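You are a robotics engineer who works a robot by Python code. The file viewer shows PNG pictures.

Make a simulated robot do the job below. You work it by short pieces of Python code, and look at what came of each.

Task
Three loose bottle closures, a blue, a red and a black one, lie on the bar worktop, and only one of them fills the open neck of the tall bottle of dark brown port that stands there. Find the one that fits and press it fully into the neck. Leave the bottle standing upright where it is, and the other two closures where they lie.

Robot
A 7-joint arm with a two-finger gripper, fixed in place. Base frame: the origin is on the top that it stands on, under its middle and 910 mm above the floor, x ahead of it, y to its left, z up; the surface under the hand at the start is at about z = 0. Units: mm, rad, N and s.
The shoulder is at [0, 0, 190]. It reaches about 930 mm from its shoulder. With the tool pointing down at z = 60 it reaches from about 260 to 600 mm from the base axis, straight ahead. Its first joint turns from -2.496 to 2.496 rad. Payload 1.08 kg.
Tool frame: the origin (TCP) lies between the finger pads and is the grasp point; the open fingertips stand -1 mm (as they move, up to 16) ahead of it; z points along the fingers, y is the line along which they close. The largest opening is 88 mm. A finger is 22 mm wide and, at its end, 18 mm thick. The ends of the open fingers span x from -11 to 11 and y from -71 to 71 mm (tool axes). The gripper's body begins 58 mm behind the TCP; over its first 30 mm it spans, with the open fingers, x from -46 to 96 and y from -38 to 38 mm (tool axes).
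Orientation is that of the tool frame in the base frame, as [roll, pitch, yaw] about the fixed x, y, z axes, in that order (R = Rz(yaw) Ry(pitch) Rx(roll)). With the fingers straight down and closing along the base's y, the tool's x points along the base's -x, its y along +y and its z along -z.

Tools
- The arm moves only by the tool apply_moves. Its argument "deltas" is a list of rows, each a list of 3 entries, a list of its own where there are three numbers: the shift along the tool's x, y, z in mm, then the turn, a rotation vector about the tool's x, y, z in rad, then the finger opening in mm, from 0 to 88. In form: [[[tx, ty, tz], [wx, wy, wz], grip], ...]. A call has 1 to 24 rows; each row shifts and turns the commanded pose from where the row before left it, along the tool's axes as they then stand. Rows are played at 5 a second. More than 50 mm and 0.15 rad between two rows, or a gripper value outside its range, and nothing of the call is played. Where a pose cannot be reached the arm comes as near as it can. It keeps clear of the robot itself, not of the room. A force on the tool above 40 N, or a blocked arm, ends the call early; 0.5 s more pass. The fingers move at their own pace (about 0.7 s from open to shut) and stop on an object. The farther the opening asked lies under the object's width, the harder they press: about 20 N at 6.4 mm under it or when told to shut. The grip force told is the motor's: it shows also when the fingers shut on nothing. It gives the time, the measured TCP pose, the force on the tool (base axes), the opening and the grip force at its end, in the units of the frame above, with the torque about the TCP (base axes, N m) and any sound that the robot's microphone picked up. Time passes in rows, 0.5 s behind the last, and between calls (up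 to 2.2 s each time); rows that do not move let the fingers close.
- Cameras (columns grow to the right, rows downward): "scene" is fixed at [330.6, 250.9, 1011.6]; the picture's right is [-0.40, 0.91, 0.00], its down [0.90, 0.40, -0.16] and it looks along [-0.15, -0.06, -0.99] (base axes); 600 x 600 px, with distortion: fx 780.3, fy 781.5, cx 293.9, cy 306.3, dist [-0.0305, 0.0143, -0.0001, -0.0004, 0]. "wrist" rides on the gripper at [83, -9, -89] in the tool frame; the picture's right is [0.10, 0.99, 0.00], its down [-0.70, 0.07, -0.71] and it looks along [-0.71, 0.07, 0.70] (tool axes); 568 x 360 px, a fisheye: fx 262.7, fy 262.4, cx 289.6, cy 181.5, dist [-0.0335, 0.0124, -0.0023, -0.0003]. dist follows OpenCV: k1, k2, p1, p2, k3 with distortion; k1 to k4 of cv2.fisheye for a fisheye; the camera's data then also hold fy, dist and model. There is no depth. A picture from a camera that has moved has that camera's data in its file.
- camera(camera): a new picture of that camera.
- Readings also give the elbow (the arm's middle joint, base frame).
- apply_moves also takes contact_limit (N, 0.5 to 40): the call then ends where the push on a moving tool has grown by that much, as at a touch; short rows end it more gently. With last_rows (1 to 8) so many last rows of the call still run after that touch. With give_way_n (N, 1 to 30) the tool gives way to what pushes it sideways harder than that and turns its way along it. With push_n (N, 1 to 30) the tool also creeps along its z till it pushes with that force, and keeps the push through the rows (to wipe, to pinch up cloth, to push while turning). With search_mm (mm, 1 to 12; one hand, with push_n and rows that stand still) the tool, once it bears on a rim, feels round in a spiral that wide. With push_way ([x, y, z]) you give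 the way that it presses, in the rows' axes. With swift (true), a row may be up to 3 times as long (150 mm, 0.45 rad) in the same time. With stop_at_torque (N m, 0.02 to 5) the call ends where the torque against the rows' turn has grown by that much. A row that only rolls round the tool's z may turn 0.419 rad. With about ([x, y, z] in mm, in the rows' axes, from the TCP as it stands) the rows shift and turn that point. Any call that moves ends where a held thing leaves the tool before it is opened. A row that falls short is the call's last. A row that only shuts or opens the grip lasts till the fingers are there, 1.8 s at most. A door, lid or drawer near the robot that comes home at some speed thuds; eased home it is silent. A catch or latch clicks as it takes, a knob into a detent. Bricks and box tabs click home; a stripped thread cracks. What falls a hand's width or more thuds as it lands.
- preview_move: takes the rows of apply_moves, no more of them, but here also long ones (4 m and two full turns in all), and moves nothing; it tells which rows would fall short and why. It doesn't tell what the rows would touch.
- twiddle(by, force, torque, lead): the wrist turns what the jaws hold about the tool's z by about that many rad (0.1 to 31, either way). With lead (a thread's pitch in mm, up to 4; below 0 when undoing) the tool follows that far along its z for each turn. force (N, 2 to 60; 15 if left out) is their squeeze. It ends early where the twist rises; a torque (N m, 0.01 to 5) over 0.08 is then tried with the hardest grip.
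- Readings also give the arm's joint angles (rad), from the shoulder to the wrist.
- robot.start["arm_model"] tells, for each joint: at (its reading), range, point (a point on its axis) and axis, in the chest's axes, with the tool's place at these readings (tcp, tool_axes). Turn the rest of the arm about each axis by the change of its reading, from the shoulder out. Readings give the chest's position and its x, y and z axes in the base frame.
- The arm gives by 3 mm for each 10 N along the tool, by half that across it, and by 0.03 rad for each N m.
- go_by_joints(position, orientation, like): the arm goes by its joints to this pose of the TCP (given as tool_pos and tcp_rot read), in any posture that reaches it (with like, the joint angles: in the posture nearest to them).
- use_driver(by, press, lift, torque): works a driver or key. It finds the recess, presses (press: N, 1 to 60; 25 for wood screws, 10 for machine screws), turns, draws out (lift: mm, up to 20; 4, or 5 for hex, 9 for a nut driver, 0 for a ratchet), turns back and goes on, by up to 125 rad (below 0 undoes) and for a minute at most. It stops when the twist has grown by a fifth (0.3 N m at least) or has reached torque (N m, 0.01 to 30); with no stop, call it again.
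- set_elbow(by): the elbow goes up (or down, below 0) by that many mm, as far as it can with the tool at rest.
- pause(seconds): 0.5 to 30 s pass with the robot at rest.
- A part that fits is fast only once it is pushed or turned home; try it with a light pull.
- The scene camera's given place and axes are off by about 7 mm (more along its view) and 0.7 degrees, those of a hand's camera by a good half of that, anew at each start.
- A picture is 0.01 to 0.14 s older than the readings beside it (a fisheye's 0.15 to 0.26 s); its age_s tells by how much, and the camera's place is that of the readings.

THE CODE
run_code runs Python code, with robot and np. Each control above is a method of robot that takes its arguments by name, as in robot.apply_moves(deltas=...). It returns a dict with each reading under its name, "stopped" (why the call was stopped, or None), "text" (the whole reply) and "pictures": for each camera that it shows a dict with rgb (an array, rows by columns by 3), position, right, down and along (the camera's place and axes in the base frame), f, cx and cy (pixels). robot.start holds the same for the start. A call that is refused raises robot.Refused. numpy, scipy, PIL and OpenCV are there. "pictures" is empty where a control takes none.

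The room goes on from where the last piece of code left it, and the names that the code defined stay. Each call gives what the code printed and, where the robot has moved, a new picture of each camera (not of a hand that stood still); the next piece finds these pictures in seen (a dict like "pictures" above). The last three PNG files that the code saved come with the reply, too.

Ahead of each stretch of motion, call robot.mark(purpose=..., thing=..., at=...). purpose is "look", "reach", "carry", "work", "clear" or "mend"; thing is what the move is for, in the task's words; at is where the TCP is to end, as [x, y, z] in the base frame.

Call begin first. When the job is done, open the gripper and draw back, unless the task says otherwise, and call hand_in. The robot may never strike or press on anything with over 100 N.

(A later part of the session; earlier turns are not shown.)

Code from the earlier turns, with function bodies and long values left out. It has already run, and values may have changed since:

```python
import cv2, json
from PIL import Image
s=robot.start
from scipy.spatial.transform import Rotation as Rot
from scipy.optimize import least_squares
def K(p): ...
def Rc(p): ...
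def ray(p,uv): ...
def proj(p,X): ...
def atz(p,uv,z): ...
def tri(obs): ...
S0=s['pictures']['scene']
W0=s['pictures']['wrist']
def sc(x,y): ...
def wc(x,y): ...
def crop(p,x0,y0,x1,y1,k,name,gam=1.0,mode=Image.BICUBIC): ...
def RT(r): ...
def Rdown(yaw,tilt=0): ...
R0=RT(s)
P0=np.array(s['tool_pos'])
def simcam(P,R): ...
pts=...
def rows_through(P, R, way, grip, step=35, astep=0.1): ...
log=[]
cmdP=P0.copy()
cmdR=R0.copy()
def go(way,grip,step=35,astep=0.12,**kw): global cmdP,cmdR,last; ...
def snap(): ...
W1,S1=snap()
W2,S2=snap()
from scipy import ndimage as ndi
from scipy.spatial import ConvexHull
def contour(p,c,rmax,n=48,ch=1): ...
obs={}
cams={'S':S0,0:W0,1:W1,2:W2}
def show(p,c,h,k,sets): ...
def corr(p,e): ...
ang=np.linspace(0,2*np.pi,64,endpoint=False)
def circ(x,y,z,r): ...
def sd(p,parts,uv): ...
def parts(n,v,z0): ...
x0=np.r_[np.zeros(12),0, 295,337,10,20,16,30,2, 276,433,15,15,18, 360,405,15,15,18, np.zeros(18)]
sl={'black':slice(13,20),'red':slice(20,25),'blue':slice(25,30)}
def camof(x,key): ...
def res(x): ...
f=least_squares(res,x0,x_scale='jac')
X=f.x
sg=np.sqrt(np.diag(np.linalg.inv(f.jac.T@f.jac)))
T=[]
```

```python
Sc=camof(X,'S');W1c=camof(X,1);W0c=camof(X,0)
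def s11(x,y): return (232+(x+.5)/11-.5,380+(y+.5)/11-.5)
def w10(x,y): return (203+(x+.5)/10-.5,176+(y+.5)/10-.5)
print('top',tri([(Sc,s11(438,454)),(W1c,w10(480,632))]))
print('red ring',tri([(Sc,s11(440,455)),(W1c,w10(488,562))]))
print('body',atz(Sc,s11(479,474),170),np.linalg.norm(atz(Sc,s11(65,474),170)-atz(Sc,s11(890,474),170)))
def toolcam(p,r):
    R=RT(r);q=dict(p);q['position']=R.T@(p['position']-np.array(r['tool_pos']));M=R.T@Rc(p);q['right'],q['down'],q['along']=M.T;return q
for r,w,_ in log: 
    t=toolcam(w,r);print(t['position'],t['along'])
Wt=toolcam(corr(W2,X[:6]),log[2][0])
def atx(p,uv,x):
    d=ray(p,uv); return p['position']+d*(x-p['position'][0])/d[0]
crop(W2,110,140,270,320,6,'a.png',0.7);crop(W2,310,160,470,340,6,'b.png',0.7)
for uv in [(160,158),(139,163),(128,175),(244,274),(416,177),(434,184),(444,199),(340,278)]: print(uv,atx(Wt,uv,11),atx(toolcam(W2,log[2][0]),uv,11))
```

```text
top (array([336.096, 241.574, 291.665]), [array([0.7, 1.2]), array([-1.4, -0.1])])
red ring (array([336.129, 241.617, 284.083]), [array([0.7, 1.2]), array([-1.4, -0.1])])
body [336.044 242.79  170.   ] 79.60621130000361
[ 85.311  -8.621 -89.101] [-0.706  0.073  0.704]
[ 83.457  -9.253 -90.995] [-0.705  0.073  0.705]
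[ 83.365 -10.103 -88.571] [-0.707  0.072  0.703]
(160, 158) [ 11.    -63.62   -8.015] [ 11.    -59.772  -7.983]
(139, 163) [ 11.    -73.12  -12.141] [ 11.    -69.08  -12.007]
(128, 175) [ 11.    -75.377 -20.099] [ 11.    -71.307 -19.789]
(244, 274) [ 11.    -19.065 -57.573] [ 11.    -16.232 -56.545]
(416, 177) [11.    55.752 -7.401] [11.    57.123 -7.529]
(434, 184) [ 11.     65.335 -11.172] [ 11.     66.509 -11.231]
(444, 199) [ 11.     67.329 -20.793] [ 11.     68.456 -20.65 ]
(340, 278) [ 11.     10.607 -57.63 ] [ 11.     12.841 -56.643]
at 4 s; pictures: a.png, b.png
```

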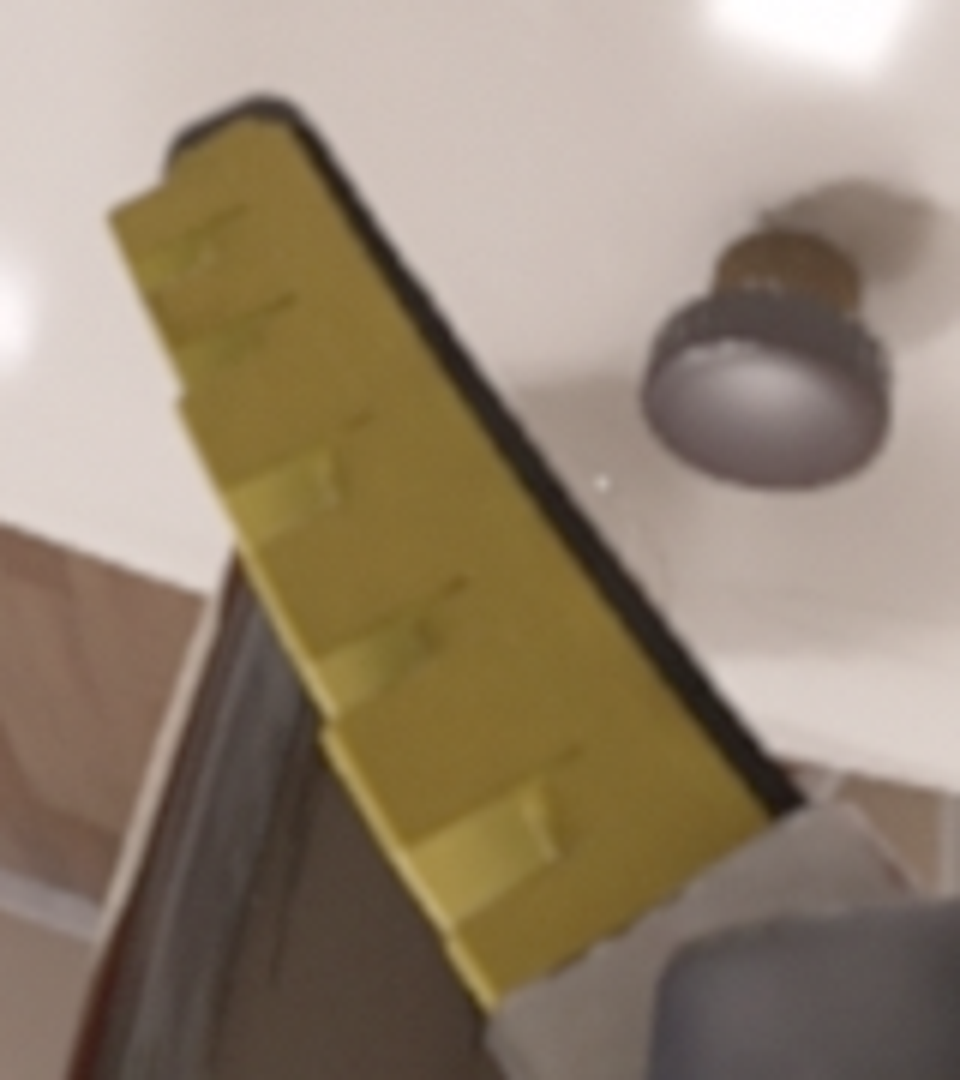

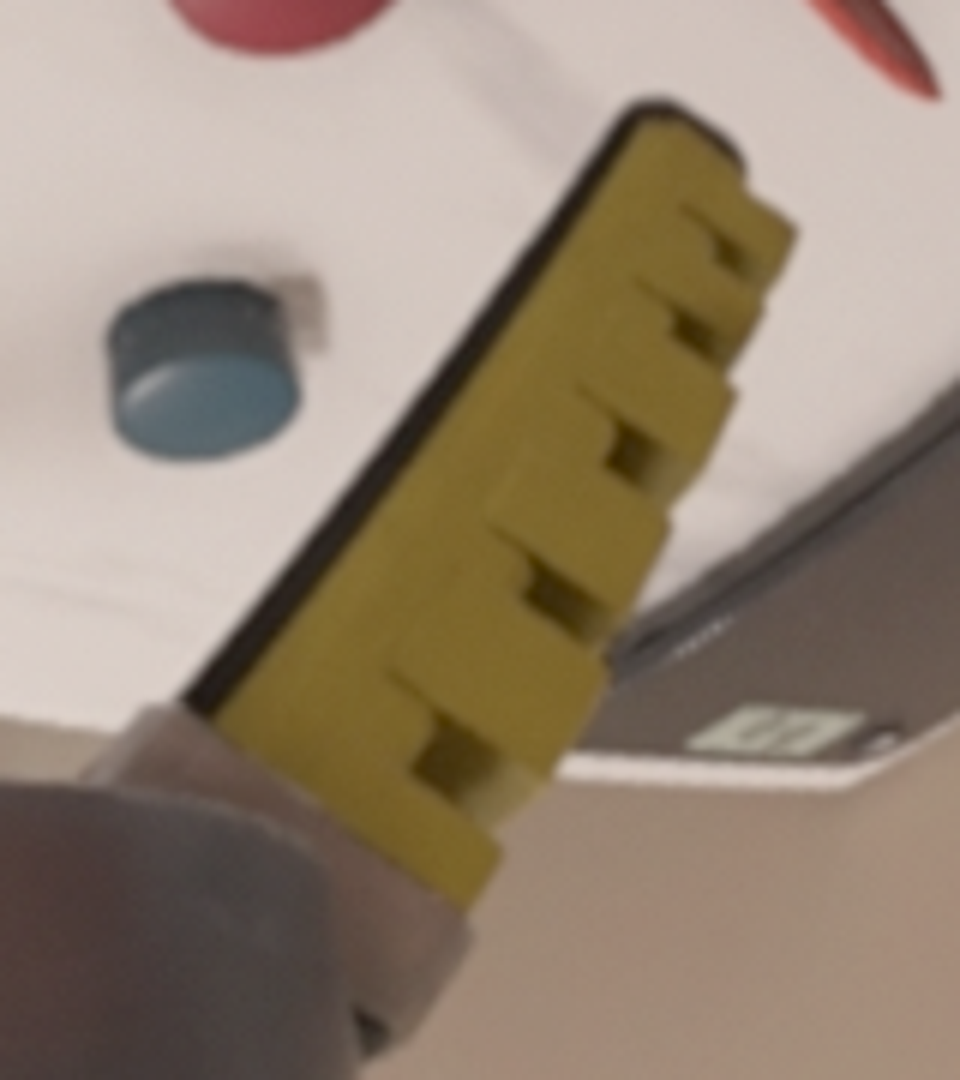

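```python
Rs=np.array(s['arm_model']['tool_axes']).T;Ps=np.array(s['arm_model']['tcp'])+s['chest position']
camR=Rs.T@Rc(W0);camT=Rs.T@(W0['position']-Ps);print(camT,camR.T)
def toolpose(w):
    R=Rc(w)@camR.T;return w['position']-R@camT,R
for r,w,_ in log:
    P,R=toolpose(w);print(P,r['tool_pos'],Rot.from_matrix(R).as_euler('xyz'),r['tcp_rot'])
T=[];org={}
for i,(r,w,sp) in enumerate(log):
    P,R=toolpose(w);row=[]
    for sg_ in (-1,1):
        Q=np.array([[11,70*sg_,-20],[-11,70*sg_,-20]])@R.T+P
        uv=proj(Sc,Q);c=uv.mean(0);org[i,sg_]=(int(c[0]-20),int(c[1]-20))
        row.append(show(sp,c,20,10,[(uv[0],(255,0,0)),(uv[1],(0,0,255))]));print(i,sg_,uv.ravel(),org[i,sg_])
    T.append(np.vstack(row))
Image.fromarray(np.hstack(T)).save('a.png')
```

```text
[ 83.4    -9.018 -88.698] [[ 0.103  0.995 -0.001]
 [-0.701  0.072 -0.709]
 [-0.705  0.074  0.705]]
[147.3 349.7 403.5] [149.1, 349.4, 403.0] [-3.141  0.    -3.142] [-3.14, -0.001, -3.139]
[253.212 323.909 325.346] [253.5, 324.2, 323.1] [-3.139 -0.     2.591] [-3.141, 0.0, 2.59]
[246.561 400.988  61.195] [246.9, 402.3, 61.1] [-3.14   0.005  2.668] [-3.142, 0.002, 2.669]
0 -1 [417.924 201.693 407.25  227.066] (392, 194)
0 1 [586.269 272.888 576.426 298.873] (561, 265)
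1 -1 [361.527 296.079 340.725 310.594] (331, 283)
1 1 [458.414 431.051 437.471 446.329] (427, 418)
2 -1 [397.911 354.483 383.891 366.226] (370, 340)
2 1 [475.098 446.462 461.084 458.617] (448, 432)
at 4 s; pictures: a.png
```

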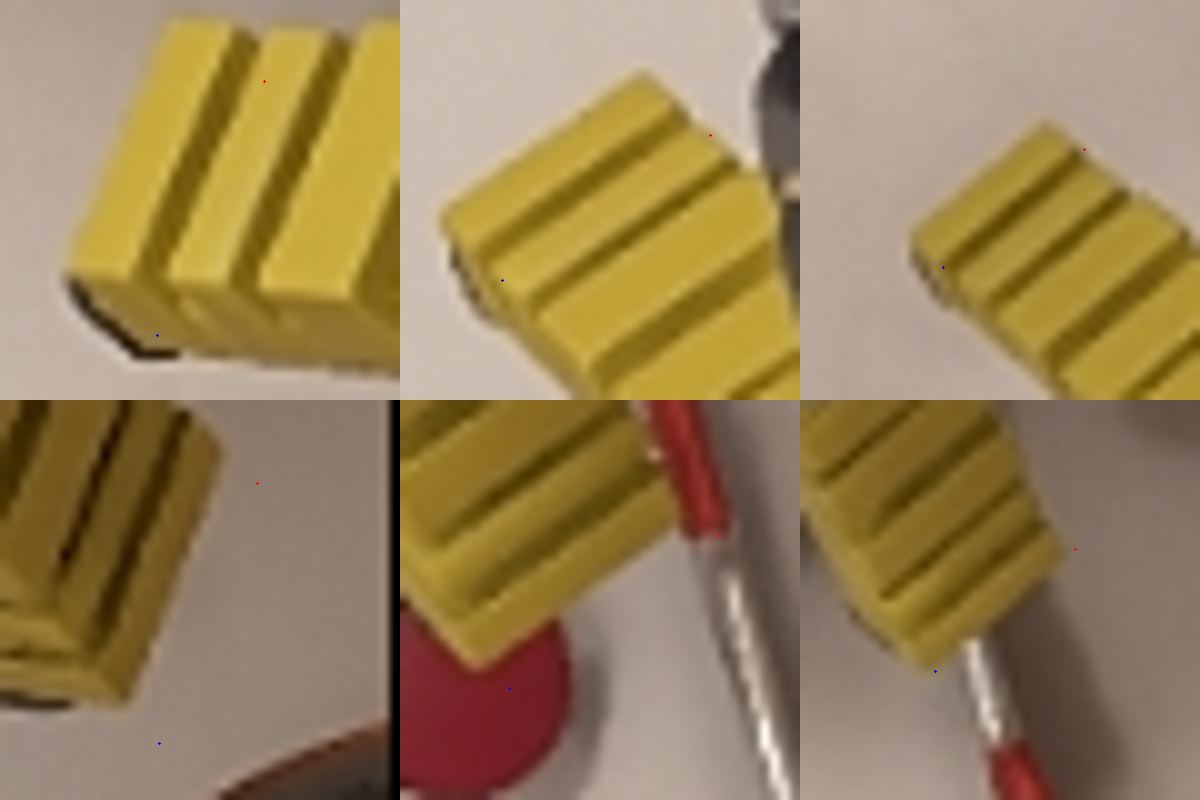

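```python
fc={(0,-1,1):(170,18),(0,-1,-1):(65,272),(0,1,1):(225,48),(0,1,-1):(127,305),(1,-1,1):(245,70),(1,-1,-1):(40,218),(1,1,1):(284,121),(1,1,-1):(77,273),(2,-1,1):(248,118),(2,-1,-1):(108,238),(2,1,1):(267,153),(2,1,-1):(126,275)}
fco={k:np.array(org[k[0],k[1]])+(np.array(v)+.5)/10-.5 for k,v in fc.items()}
Lp=(np.array([(108,214),(805,805),(583,747),(467,578),(375,414),(297,295),(245,207)])+.5)/6-.5+[110,140]
Rp=(np.array([(798,230),(180,703),(388,672),(490,528),(578,387),(638,283),(683,205)])+.5)/6-.5+[310,160]
def wtool(e):
    q=dict(W0);q['position']=camT.copy();q['right'],q['down'],q['along']=camR.T;return corr(q,e)
def res2(x):
    o=[res(x[:48])];hw=x[48];F=x[49:63].reshape(7,2);N=x[63:66]
    Sc=camof(x,'S');wt=wtool(x[:6])
    for (i,a,b),uv in fco.items():
        P,R=toolpose(corr(cams[i],x[30+6*i:36+6*i]))
        o.append((proj(Sc,P+R@[b*hw,a*F[0,0],F[0,1]])-uv)/.4)
    o.append(((proj(wt,np.c_[np.full(7,hw),-F[:,0],F[:,1]])-Lp)/.7).ravel())
    o.append(((proj(wt,np.c_[np.full(7,hw),F[:,0],F[:,1]])-Rp)/.7).ravel())
    o.append((proj(Sc,N)-s11(438,454))/.4);o.append((proj(camof(x,1),N)-w10(480,632))/.7)
    o.append([(hw-11)/.3])
    return np.concatenate(o)
x1=np.r_[X,11,np.array([atx(Wt,u,11)[1:] for u in Rp]).ravel(),336,242,292]
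f=least_squares(res2,x1,x_scale='jac');X2=f.x
sg=np.sqrt(np.diag(np.linalg.inv(f.jac.T@f.jac)))
print(f.cost,'\nw',X2[:6],sg[:6],'\ns',X2[6:12],'z0',X2[12])
for n in sl: print(n,X2[sl[n]],sg[sl[n]])
print(X2[30:48].reshape(3,6));print(X2[48],X2[49:63].reshape(7,2),X2[63:],sg[63:]);print(f.fun[-57:].round(1))
wt=wtool(X2[:6]);print(wt['position'],atx(wt,(153.8,155.3),11),atx(wt,(418.8,176.1),11))
```

```text
50.974064634025126 
w [ 0.428 -0.559 -2.756  0.    -0.002 -0.002] [0.213 1.049 1.126 0.002 0.002 0.001] 
s [10.964 11.171  4.994 -0.006  0.004  0.004] z0 0.04393954676583143
black [298.676 335.733  10.93   17.254  16.47   24.784   2.   ] [0.602 0.561 0.327 0.748 0.145 0.548 1.   ]
red [284.677 435.318  14.825  15.097  15.971] [0.603 0.572 0.227 0.2   0.55 ]
blue [369.818 406.699  14.914  15.197  15.255] [0.691 0.621 0.264 0.221 0.518]
[[-0.183  0.178 -0.137 -0.002 -0.     0.   ]
 [ 0.171 -0.208 -0.115  0.002  0.001  0.   ]
 [-0.191 -0.013  0.164  0.    -0.002 -0.   ]]
10.942973821760829 [[ 72.317 -18.954]
 [ 15.056 -56.661]
 [ 27.272 -54.834]
 [ 35.943 -45.247]
 [ 45.148 -34.362]
 [ 53.7   -25.066]
 [ 60.994 -17.085]] [336.653 246.045 292.019] [0.681 0.62  1.665]
[ 0.2  0.4 -0.4 -0.2  0.3 -0.1  0.1  0.4  0.2  0.9 -0.4 -0.2  0.7 -0.3  0.  -0.3 -0.2 -0.1 -0.3 -1.  -0.8 -0.2 -0.6 -0.5  0.3 -0.1  0.9 -0.6  0.   0.1 -0.1
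  0.4 -1.   0.4  0.   0.1  0.2 -0.3  0.7  0.3  0.9  0.6  0.  -0.1 -0.  -0.5 -1.1 -0.5  0.1 -0.1  0.1  0.3 -0.  -0.   0.1  0.  -0.2]
[ 85.78   -8.837 -90.246] [ 11.    -64.297  -4.997] [11.    62.956 -5.04 ]
at 4 s; pictures: none, as the robot has not moved
```

```python
cmdP=Ps+Rs@R0.T@(cmdP-P0);cmdR=Rot.from_matrix(Rs@R0.T@cmdR).as_matrix();print(cmdP,Rot.from_matrix(cmdR).as_euler('xyz'))
YAW=-0.35
robot.mark(purpose='reach',thing='black closure',at=[298.7,335.7,28])
go([((292,344,58),Rdown(YAW)),((298.7,335.7,48),Rdown(YAW))],50,step=28)
W3,S3=snap();P,R=toolpose(W3);print(P,Rot.from_matrix(R).as_euler('xyz'))
W3c=corr(W3,X2[:6])
Image.fromarray(show(W3,(290,170),110,5,[(proj(W3c,Q),(0,255,0)) for Q in parts('black',X2[sl['black']],0)])).save('a.png')
```

```text
[246.677 402.518  62.672] [3.14  0.    2.669]
time: 5.1
tool_pos: [299.4, 334.3, 48.8]
tcp_rot: [3.138, -0.001, 2.792]
contact_force: [0.0, 0.1, 0.0]
moment: [0.01, 0.01, 0.02]
grip_width: 51.6
grasp_force: 4.3
joint angles: [-0.827, 0.346, -0.014, 0.379, 0.031, 0.195, 1.175]
elbow: [236.2, 265.4, 421.8]
joints allow a turn about the tool's z of: [1.92, -4.363]
chest position: [-0.5, 0.2, 276.0]
chest axes: [[1.0, 0.0, 0.0], [0.0, 1.0, 0.0], [0.0, 0.0, 1.0]]
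[299.664 335.358  47.458] [ 3.14  -0.003  2.793]
at 5 s; pictures: scene, wrist, a.png
```

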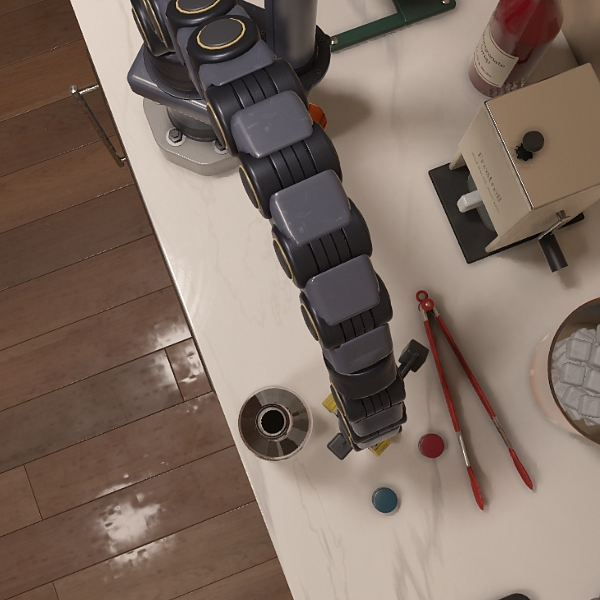

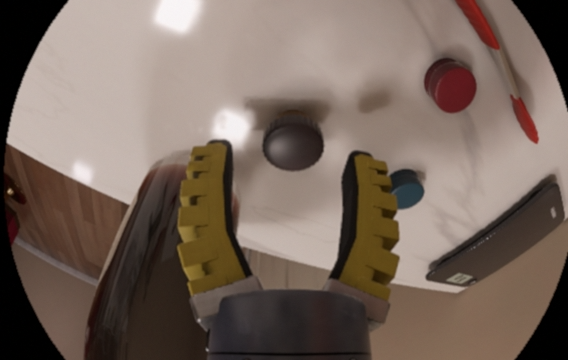

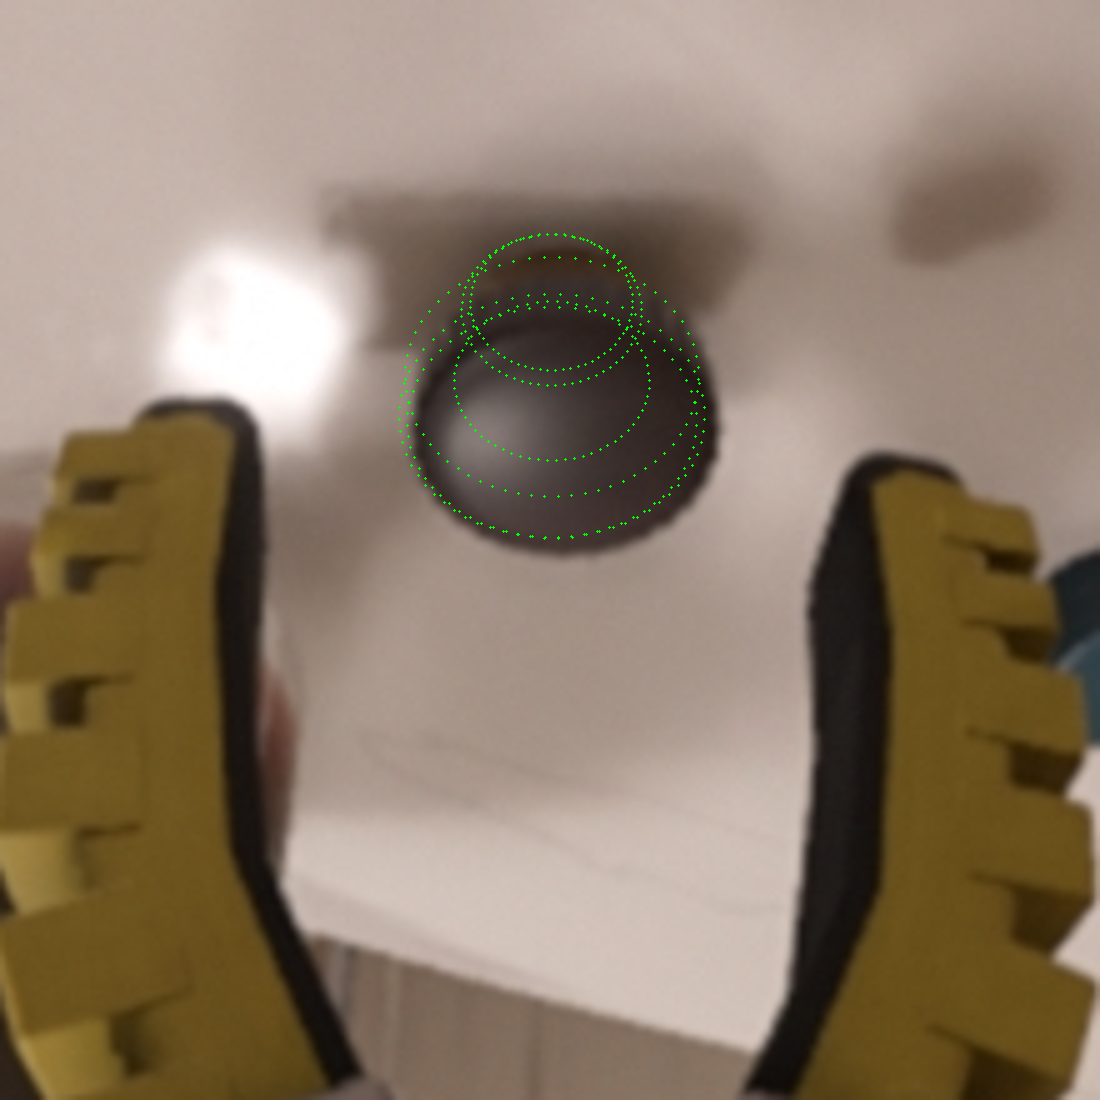

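```python
wt=wtool(X2[:6])
def c5(x,y): return (180+(x+.5)/5-.5,60+(y+.5)/5-.5)
for uv in [(200,398),(235,430),(218,580),(232,850),(890,453),(872,485),(892,630),(880,890)]: print(uv,atx(wt,c5(*uv),11))
cams[3]=W3
cb=contour(W3,(293,143),38);a=np.linspace(0,360,48,endpoint=False)
obs[3,'black']=cb[(a<200)|(a>335)]
obs[3,'red']=contour(W3,(450,86),34)
cb=contour(W3,(406,188),25);obs[3,'blue']=cb[(a<100)|(a>260)]
NV=4
def unpack(x): return x[48:48+6*NV].reshape(NV,6)
def camof(x,key):
    if key=='S': return corr(S0,x[6:12])
    return corr(cams[key],x[:6]+unpack(x)[key])
def res3(x):
    E=unpack(x)
    o=[x[:6]/[2.3,2.3,3,.005,.005,.005],x[6:12]/[5,5,8,.01,.01,.01],[x[12]/1.5,x[19]-2],(E/[.8,.8,.8,.003,.003,.003]).ravel()]
    for (key,n),uv in obs.items():
        d=sd(camof(x,key),parts(n,x[sl[n]],x[12]),uv)
        o.append(np.sign(d)*np.sqrt(2*(np.sqrt(1+(d/.5)**2)-1))*.7)
    hw=x[30];F=x[31:45].reshape(7,2);N=x[45:48]
    Sc=camof(x,'S');wt=wtool(x[:6])
    for (i,a,b),uv in fco.items():
        P,R=toolpose(corr(cams[i],E[i]))
        o.append((proj(Sc,P+R@[b*hw,a*F[0,0],F[0,1]])-uv)/.3)
    o.append(((proj(wt,np.c_[np.full(7,hw),-F[:,0],F[:,1]])-Lp)/.5).ravel())
    o.append(((proj(wt,np.c_[np.full(7,hw),F[:,0],F[:,1]])-Rp)/.5).ravel())
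    o.append((proj(Sc,N)-s11(438,454))/.4);o.append((proj(camof(x,1),N)-w10(480,632))/.7)
    o.append([(hw-11)/.3])
    return np.concatenate(o)
f=least_squares(res3,np.r_[X2[:30],X2[48:66],X2[30:48],np.zeros(6)],x_scale='jac');X3=f.x
sg=np.sqrt(np.diag(np.linalg.inv(f.jac.T@f.jac)))
print(f.cost,'\nw',X3[:6],sg[:6],'\ns',X3[6:12],'z0',X3[12]);print(unpack(X3),X3[45:48])
for n in sl: print(n,X3[sl[n]],sg[sl[n]])
P,R=toolpose(corr(W3,unpack(X3)[3]));print(P,'stopper foot in tool',R.T@(np.r_[X3[13:15],X3[12]]-P))
Image.fromarray(np.hstack([show(W3,obs[3,n].mean(0),40,5,[(obs[3,n],(0,255,0))]+[(proj(camof(X3,3),Q),(255,255,0)) for Q in parts(n,X3[sl[n]],X3[12])]) for n in sl])).save('a.png')
crop(W3,250,100,340,180,11,'b.png',0.55)
```

```text
(200, 398) [ 11.    -34.901   9.562]
(235, 430) [ 11.    -30.549   4.91 ]
(218, 580) [ 11.    -28.36  -14.949]
(232, 850) [ 11.    -22.934 -40.924]
(890, 453) [11.    32.697  9.955]
(872, 485) [11.    29.74   4.529]
(892, 630) [ 11.     27.965 -14.911]
(880, 890) [ 11.     22.447 -41.182]
112.1078859847623 
w [ 0.41  -0.769 -2.641  0.    -0.002 -0.003] [0.174 1.032 1.101 0.002 0.001 0.001] 
s [10.073 10.603  4.804 -0.007  0.005  0.004] z0 0.15887119158705507
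[[-0.402  0.078 -0.147 -0.004  0.001  0.001]
 [ 0.102  0.102 -0.1    0.002  0.003  0.001]
 [ 0.597  0.628 -0.047  0.001 -0.003 -0.003]
 [-0.613 -0.969  0.068  0.001 -0.002  0.   ]] [337.029 246.161 291.908]
black [299.159 336.261  10.815  17.499  16.473  25.091   2.   ] [0.656 0.603 0.233 0.524 0.095 0.389 1.   ]
red [285.111 435.841  14.858  15.075  16.1  ] [0.642 0.651 0.145 0.12  0.324]
blue [370.325 407.357  15.003  15.157  15.285] [0.736 0.687 0.178 0.154 0.324]
[298.718 334.729  46.601] stopper foot in tool [-0.096  1.557 46.444]
at 5 s; pictures: a.png, b.png
```

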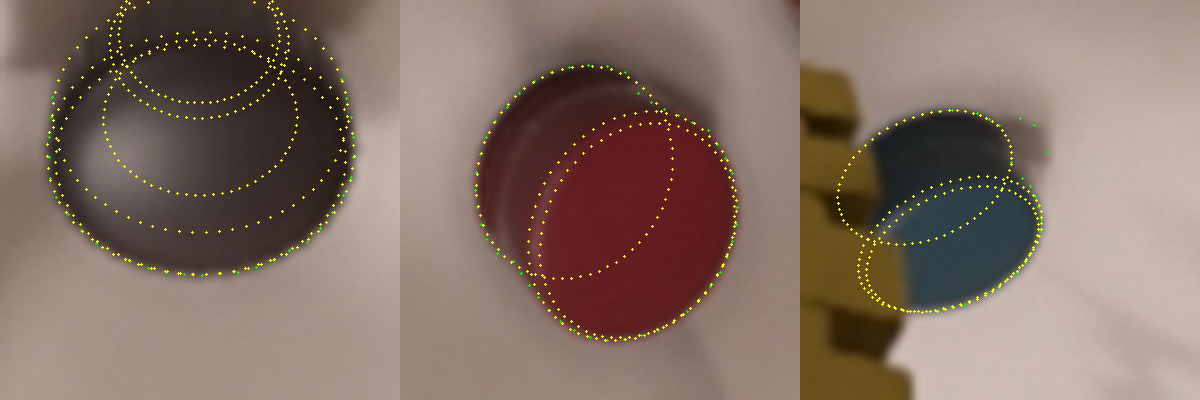

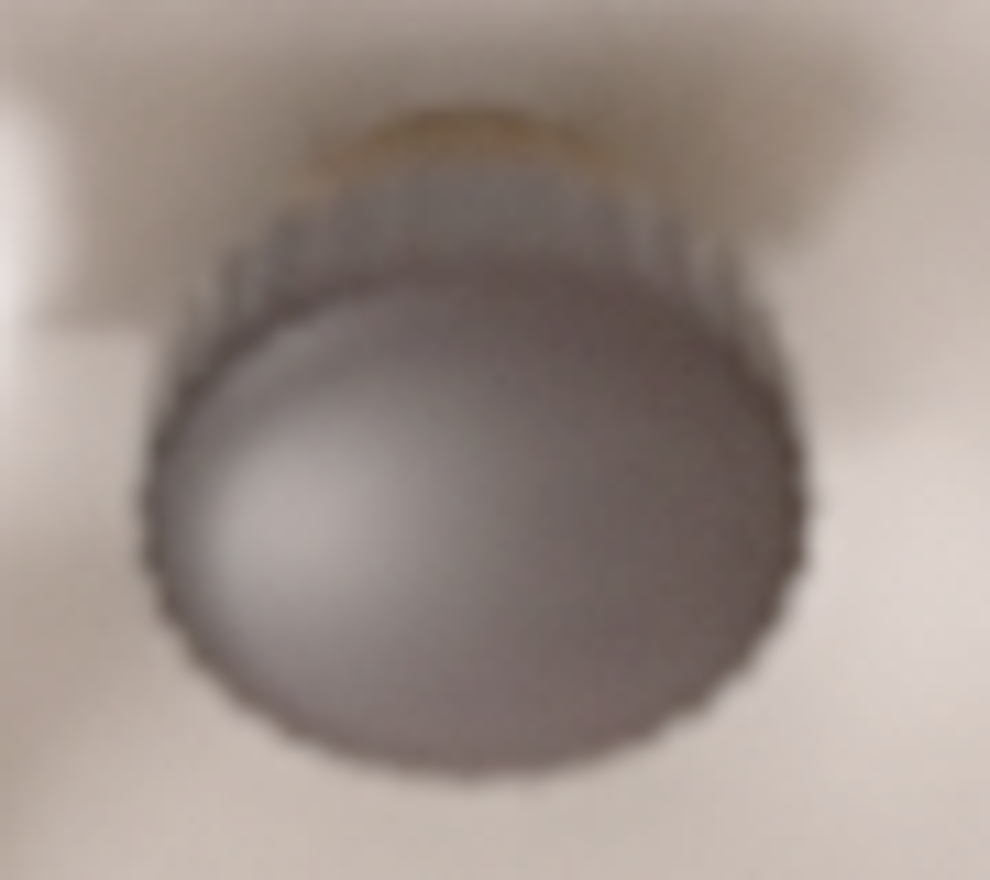

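```python
G=cmdP+cmdR@[0,1.2,22.0]
robot.mark(purpose='reach',thing='black closure',at=G.round(1).tolist())
r=robot.apply_moves(deltas=[[[0,1.0,13],[0,0,0],50],[[0,0.2,7],[0,0,0],46],[[0,0,2],[0,0,0],42],[[0,0,0],[0,0,0],35],[[0,0,0],[0,0,0],20]])
cmdP=G;last=r;print(r['text'])
W4,S4=snap();P,R=toolpose(W4);print(P,Rot.from_matrix(R).as_euler('xyz'))
Image.fromarray(show(W4,(290,180),90,6,[(proj(corr(W4,X3[:6]+unpack(X3)[3]),Q),(0,255,0)) for Q in parts('black',X3[sl['black']],X3[12])])).save('a.png')
crop(W4,220,115,360,235,8,'b.png',0.6)
```

```text
time: 6.8
tool_pos: [299.4, 337.0, 27.1]
tcp_rot: [3.138, 0.0, 2.792]
contact_force: [-0.5, -0.2, 1.9]
mean force: [-0.1, -0.6, 2.2]
moment: [0.0, 0.03, -0.03]
grip_width: 25.9
grasp_force: 17.8
joint angles: [-0.826, 0.367, -0.019, 0.372, 0.037, 0.183, 1.178]
elbow: [239.6, 271.5, 399.8]
joints allow a turn about the tool's z of: [1.92, -4.189]
chest position: [-0.5, 0.2, 276.0]
chest axes: [[1.0, 0.0, 0.0], [0.0, 1.0, 0.0], [0.0, 0.0, 1.0]]
[298.641 336.939  26.516] [ 3.138 -0.     2.793]
at 7 s; pictures: scene, wrist, a.png, b.png
```

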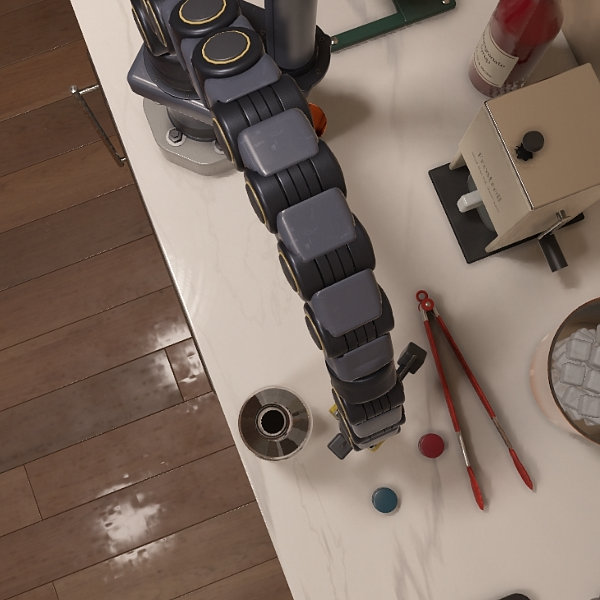

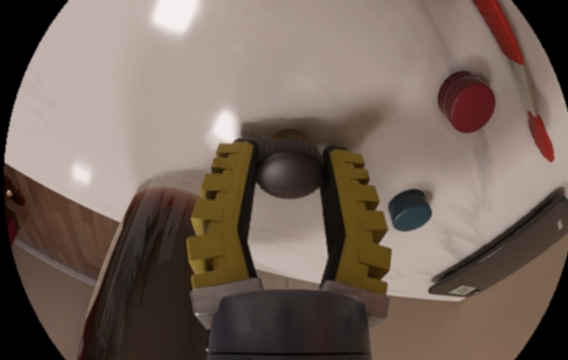

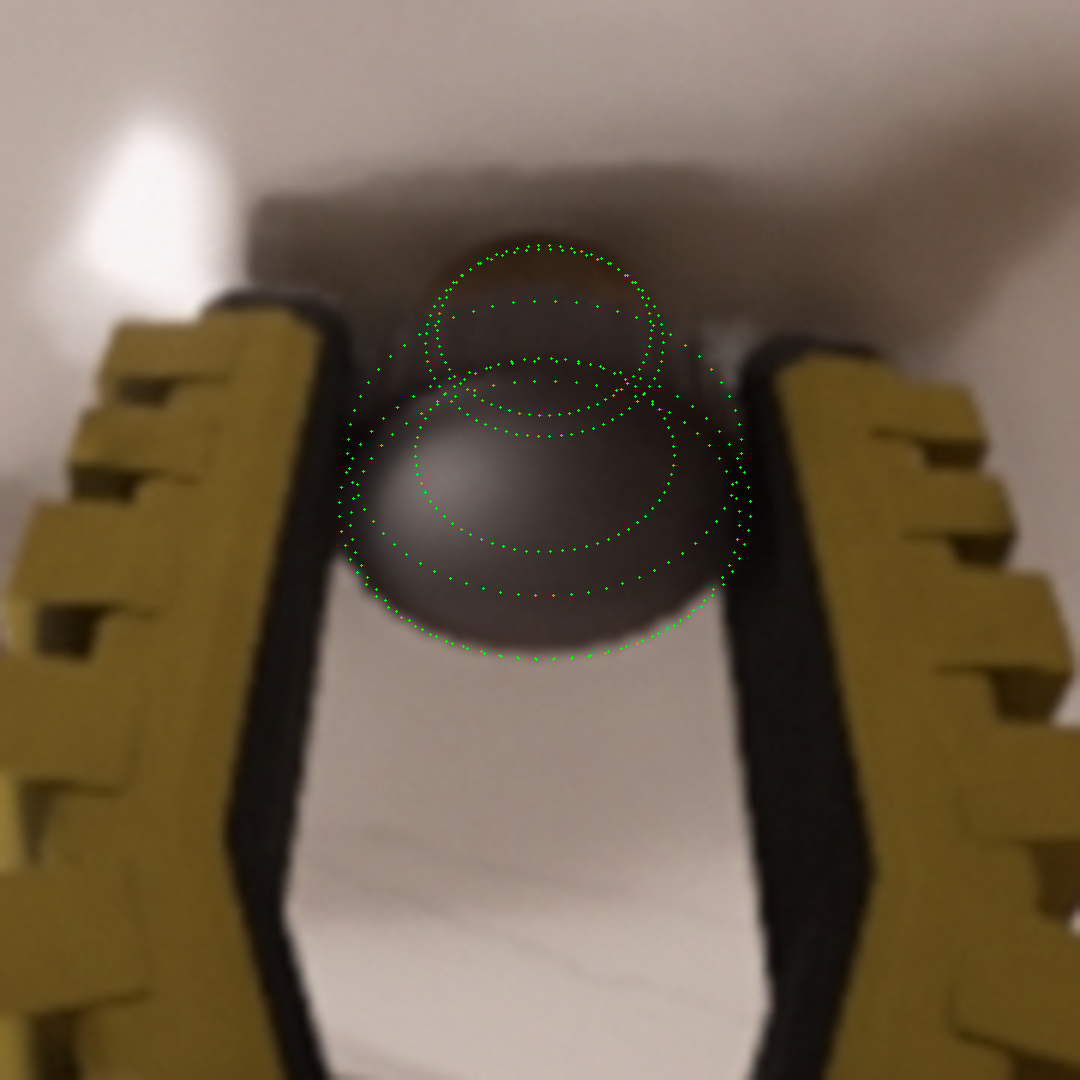

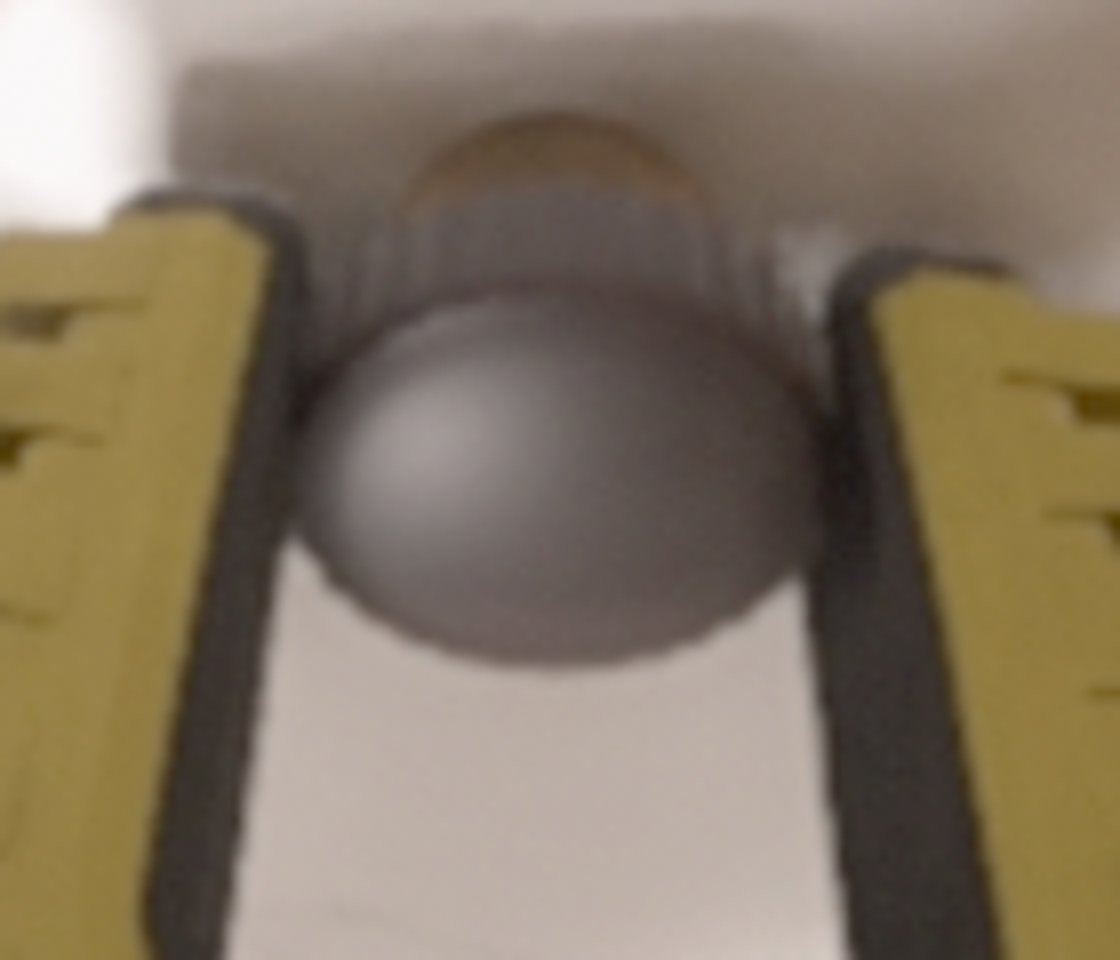

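```python
GR=16
way=[((299,337,40),Rdown(YAW)),((298,338,270),Rdown(YAW)),((302,328,312),Rdown(YAW)),((313,302,338),Rdown(YAW)),((327,270,345),Rdown(YAW)),((335,251,343),Rdown(YAW)),((337,246.2,339),Rdown(YAW))]
pv=robot.preview_move(deltas=rows_through(cmdP,cmdR,way,GR,46));print(pv['text'])
if 'every row is in reach' in pv['text']:
    robot.mark(purpose='carry',thing='black closure',at=[337,246.2,339])
    go(way,GR,step=46)
    W5,S5=snap();P,R=toolpose(W5);print(P,Rot.from_matrix(R).as_euler('xyz'))
    N=X3[45:48];W5c=corr(W5,X3[:6])
    Image.fromarray(show(W5,(290,130),80,7,[(proj(W5c,circ(*N,15)),(0,255,0)),(proj(W5c,circ(*N,10.7)),(255,255,0))])).save('a.png')
    crop(W5,220,60,360,205,7,'b.png',0.6)
```

```text
every row is in reach
time: 9.5
tool_pos: [336.2, 245.6, 339.0]
tcp_rot: [3.136, 0.0, 2.792]
contact_force: [-0.4, -0.1, -0.7]
moment: [0.01, -0.01, 0.02]
grip_width: 24.1
grasp_force: 21.5
joint angles: [-0.712, 0.143, 0.066, 0.325, -0.119, 0.469, 1.025]
elbow: [197.5, 132.8, 615.0]
joints allow a turn about the tool's z of: [2.094, -4.189]
chest position: [-0.5, 0.2, 276.0]
chest axes: [[1.0, 0.0, 0.0], [0.0, 1.0, 0.0], [0.0, 0.0, 1.0]]
[337.726 245.025 338.898] [3.138 0.001 2.792]
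at 10 s; pictures: scene, wrist, a.png, b.png
```

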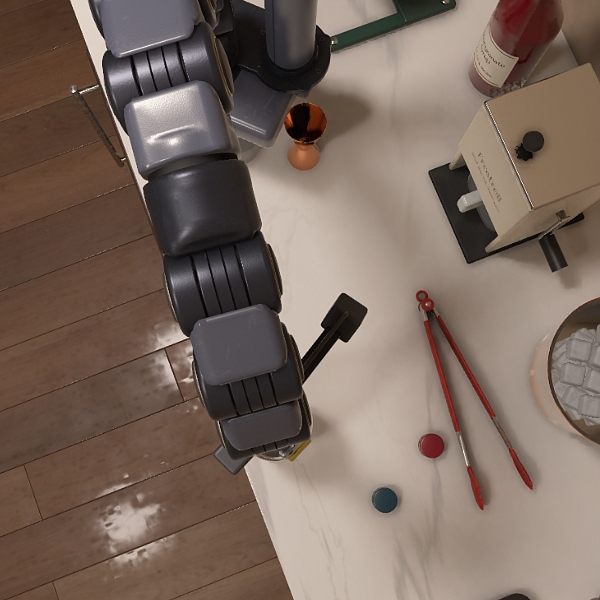

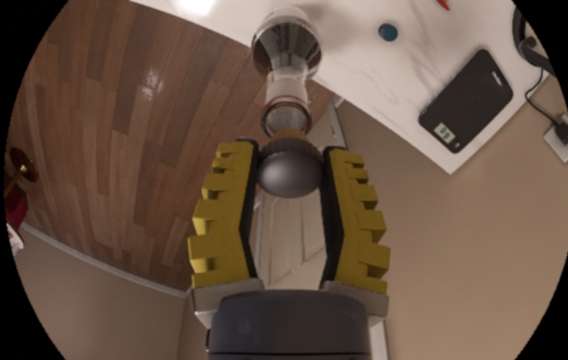

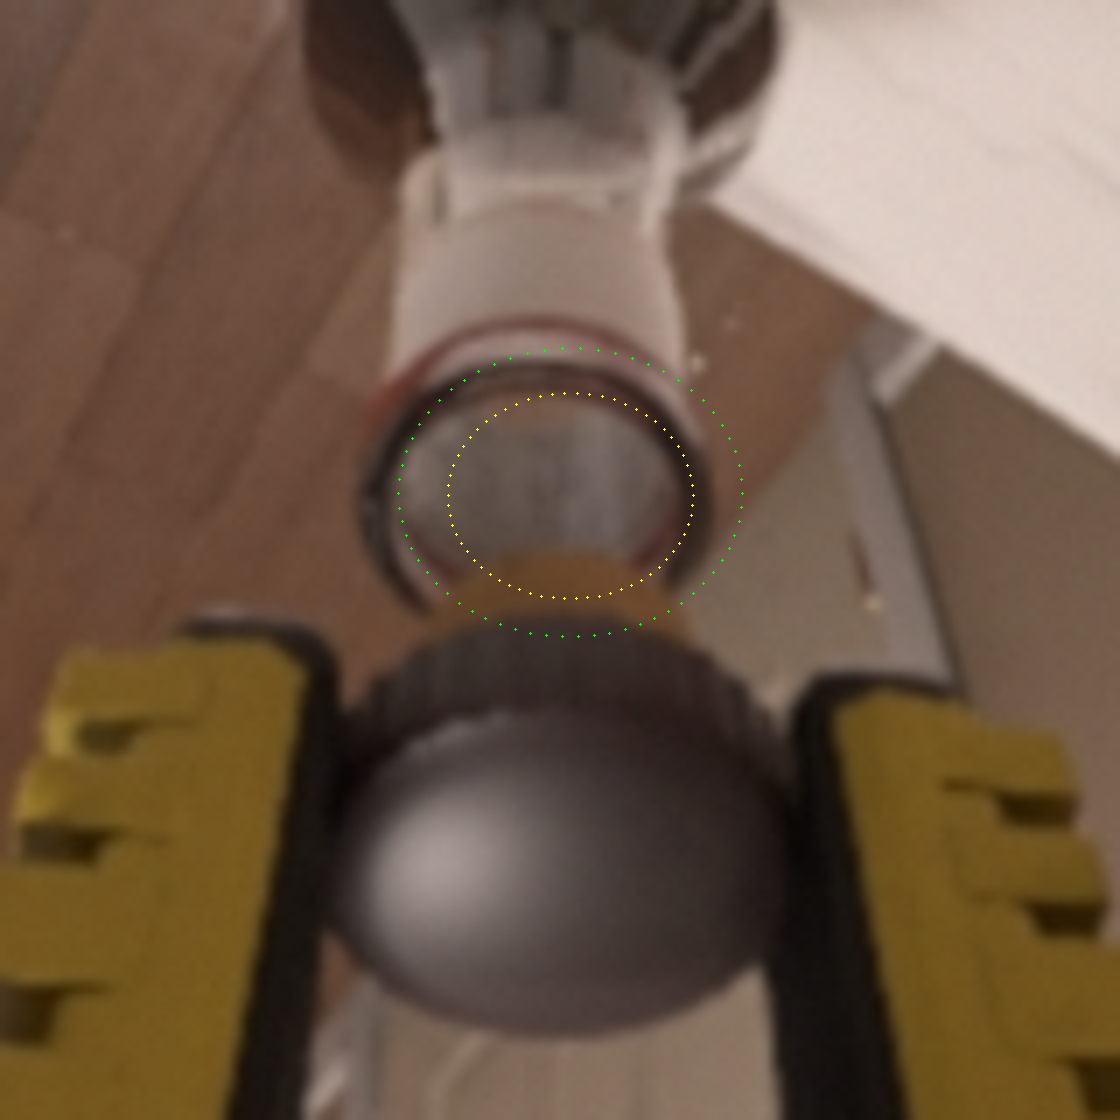

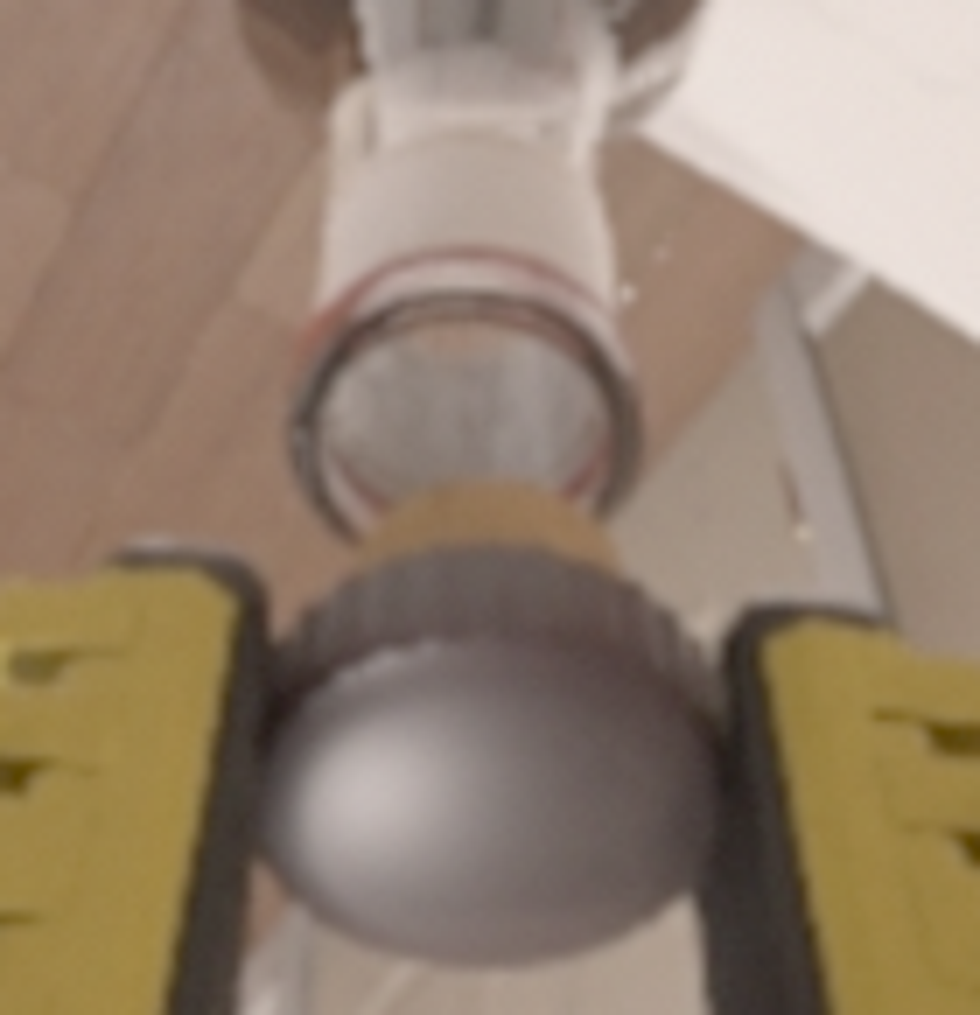

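```python
Sc=camof(X3,'S');org2={}
for nm,Q,h in [('a',[-40,0,-80],25),('b',[88,-9,-95],30)]:
    T=[]
    for i,(r,w,sp) in enumerate(log):
        P,R=toolpose(w);c=proj(Sc,P+R@Q);org2[nm,i]=(int(c[0]-h),int(c[1]-h))
        a=show(sp,c,h,8,[]);T.append(((a/255.)**.6*255).astype(np.uint8))
    Image.fromarray(np.vstack([np.hstack(T[:3]),np.hstack(T[3:])])).save(nm+'.png')
print(org2)
crop(W5,235,0,345,150,8,'c.png',0.8)
```

```text
{('a', 0): (467, 251), ('a', 1): (337, 364), ('a', 2): (384, 400), ('a', 3): (311, 424), ('a', 4): (312, 423), ('a', 5): (202, 433), ('b', 0): (522, 70), ('b', 1): (463, 252), ('b', 2): (464, 314), ('b', 3): (380, 329), ('b', 4): (379, 330), ('b', 5): (308, 293)}
at 10 s; pictures: a.png, b.png, c.png
```

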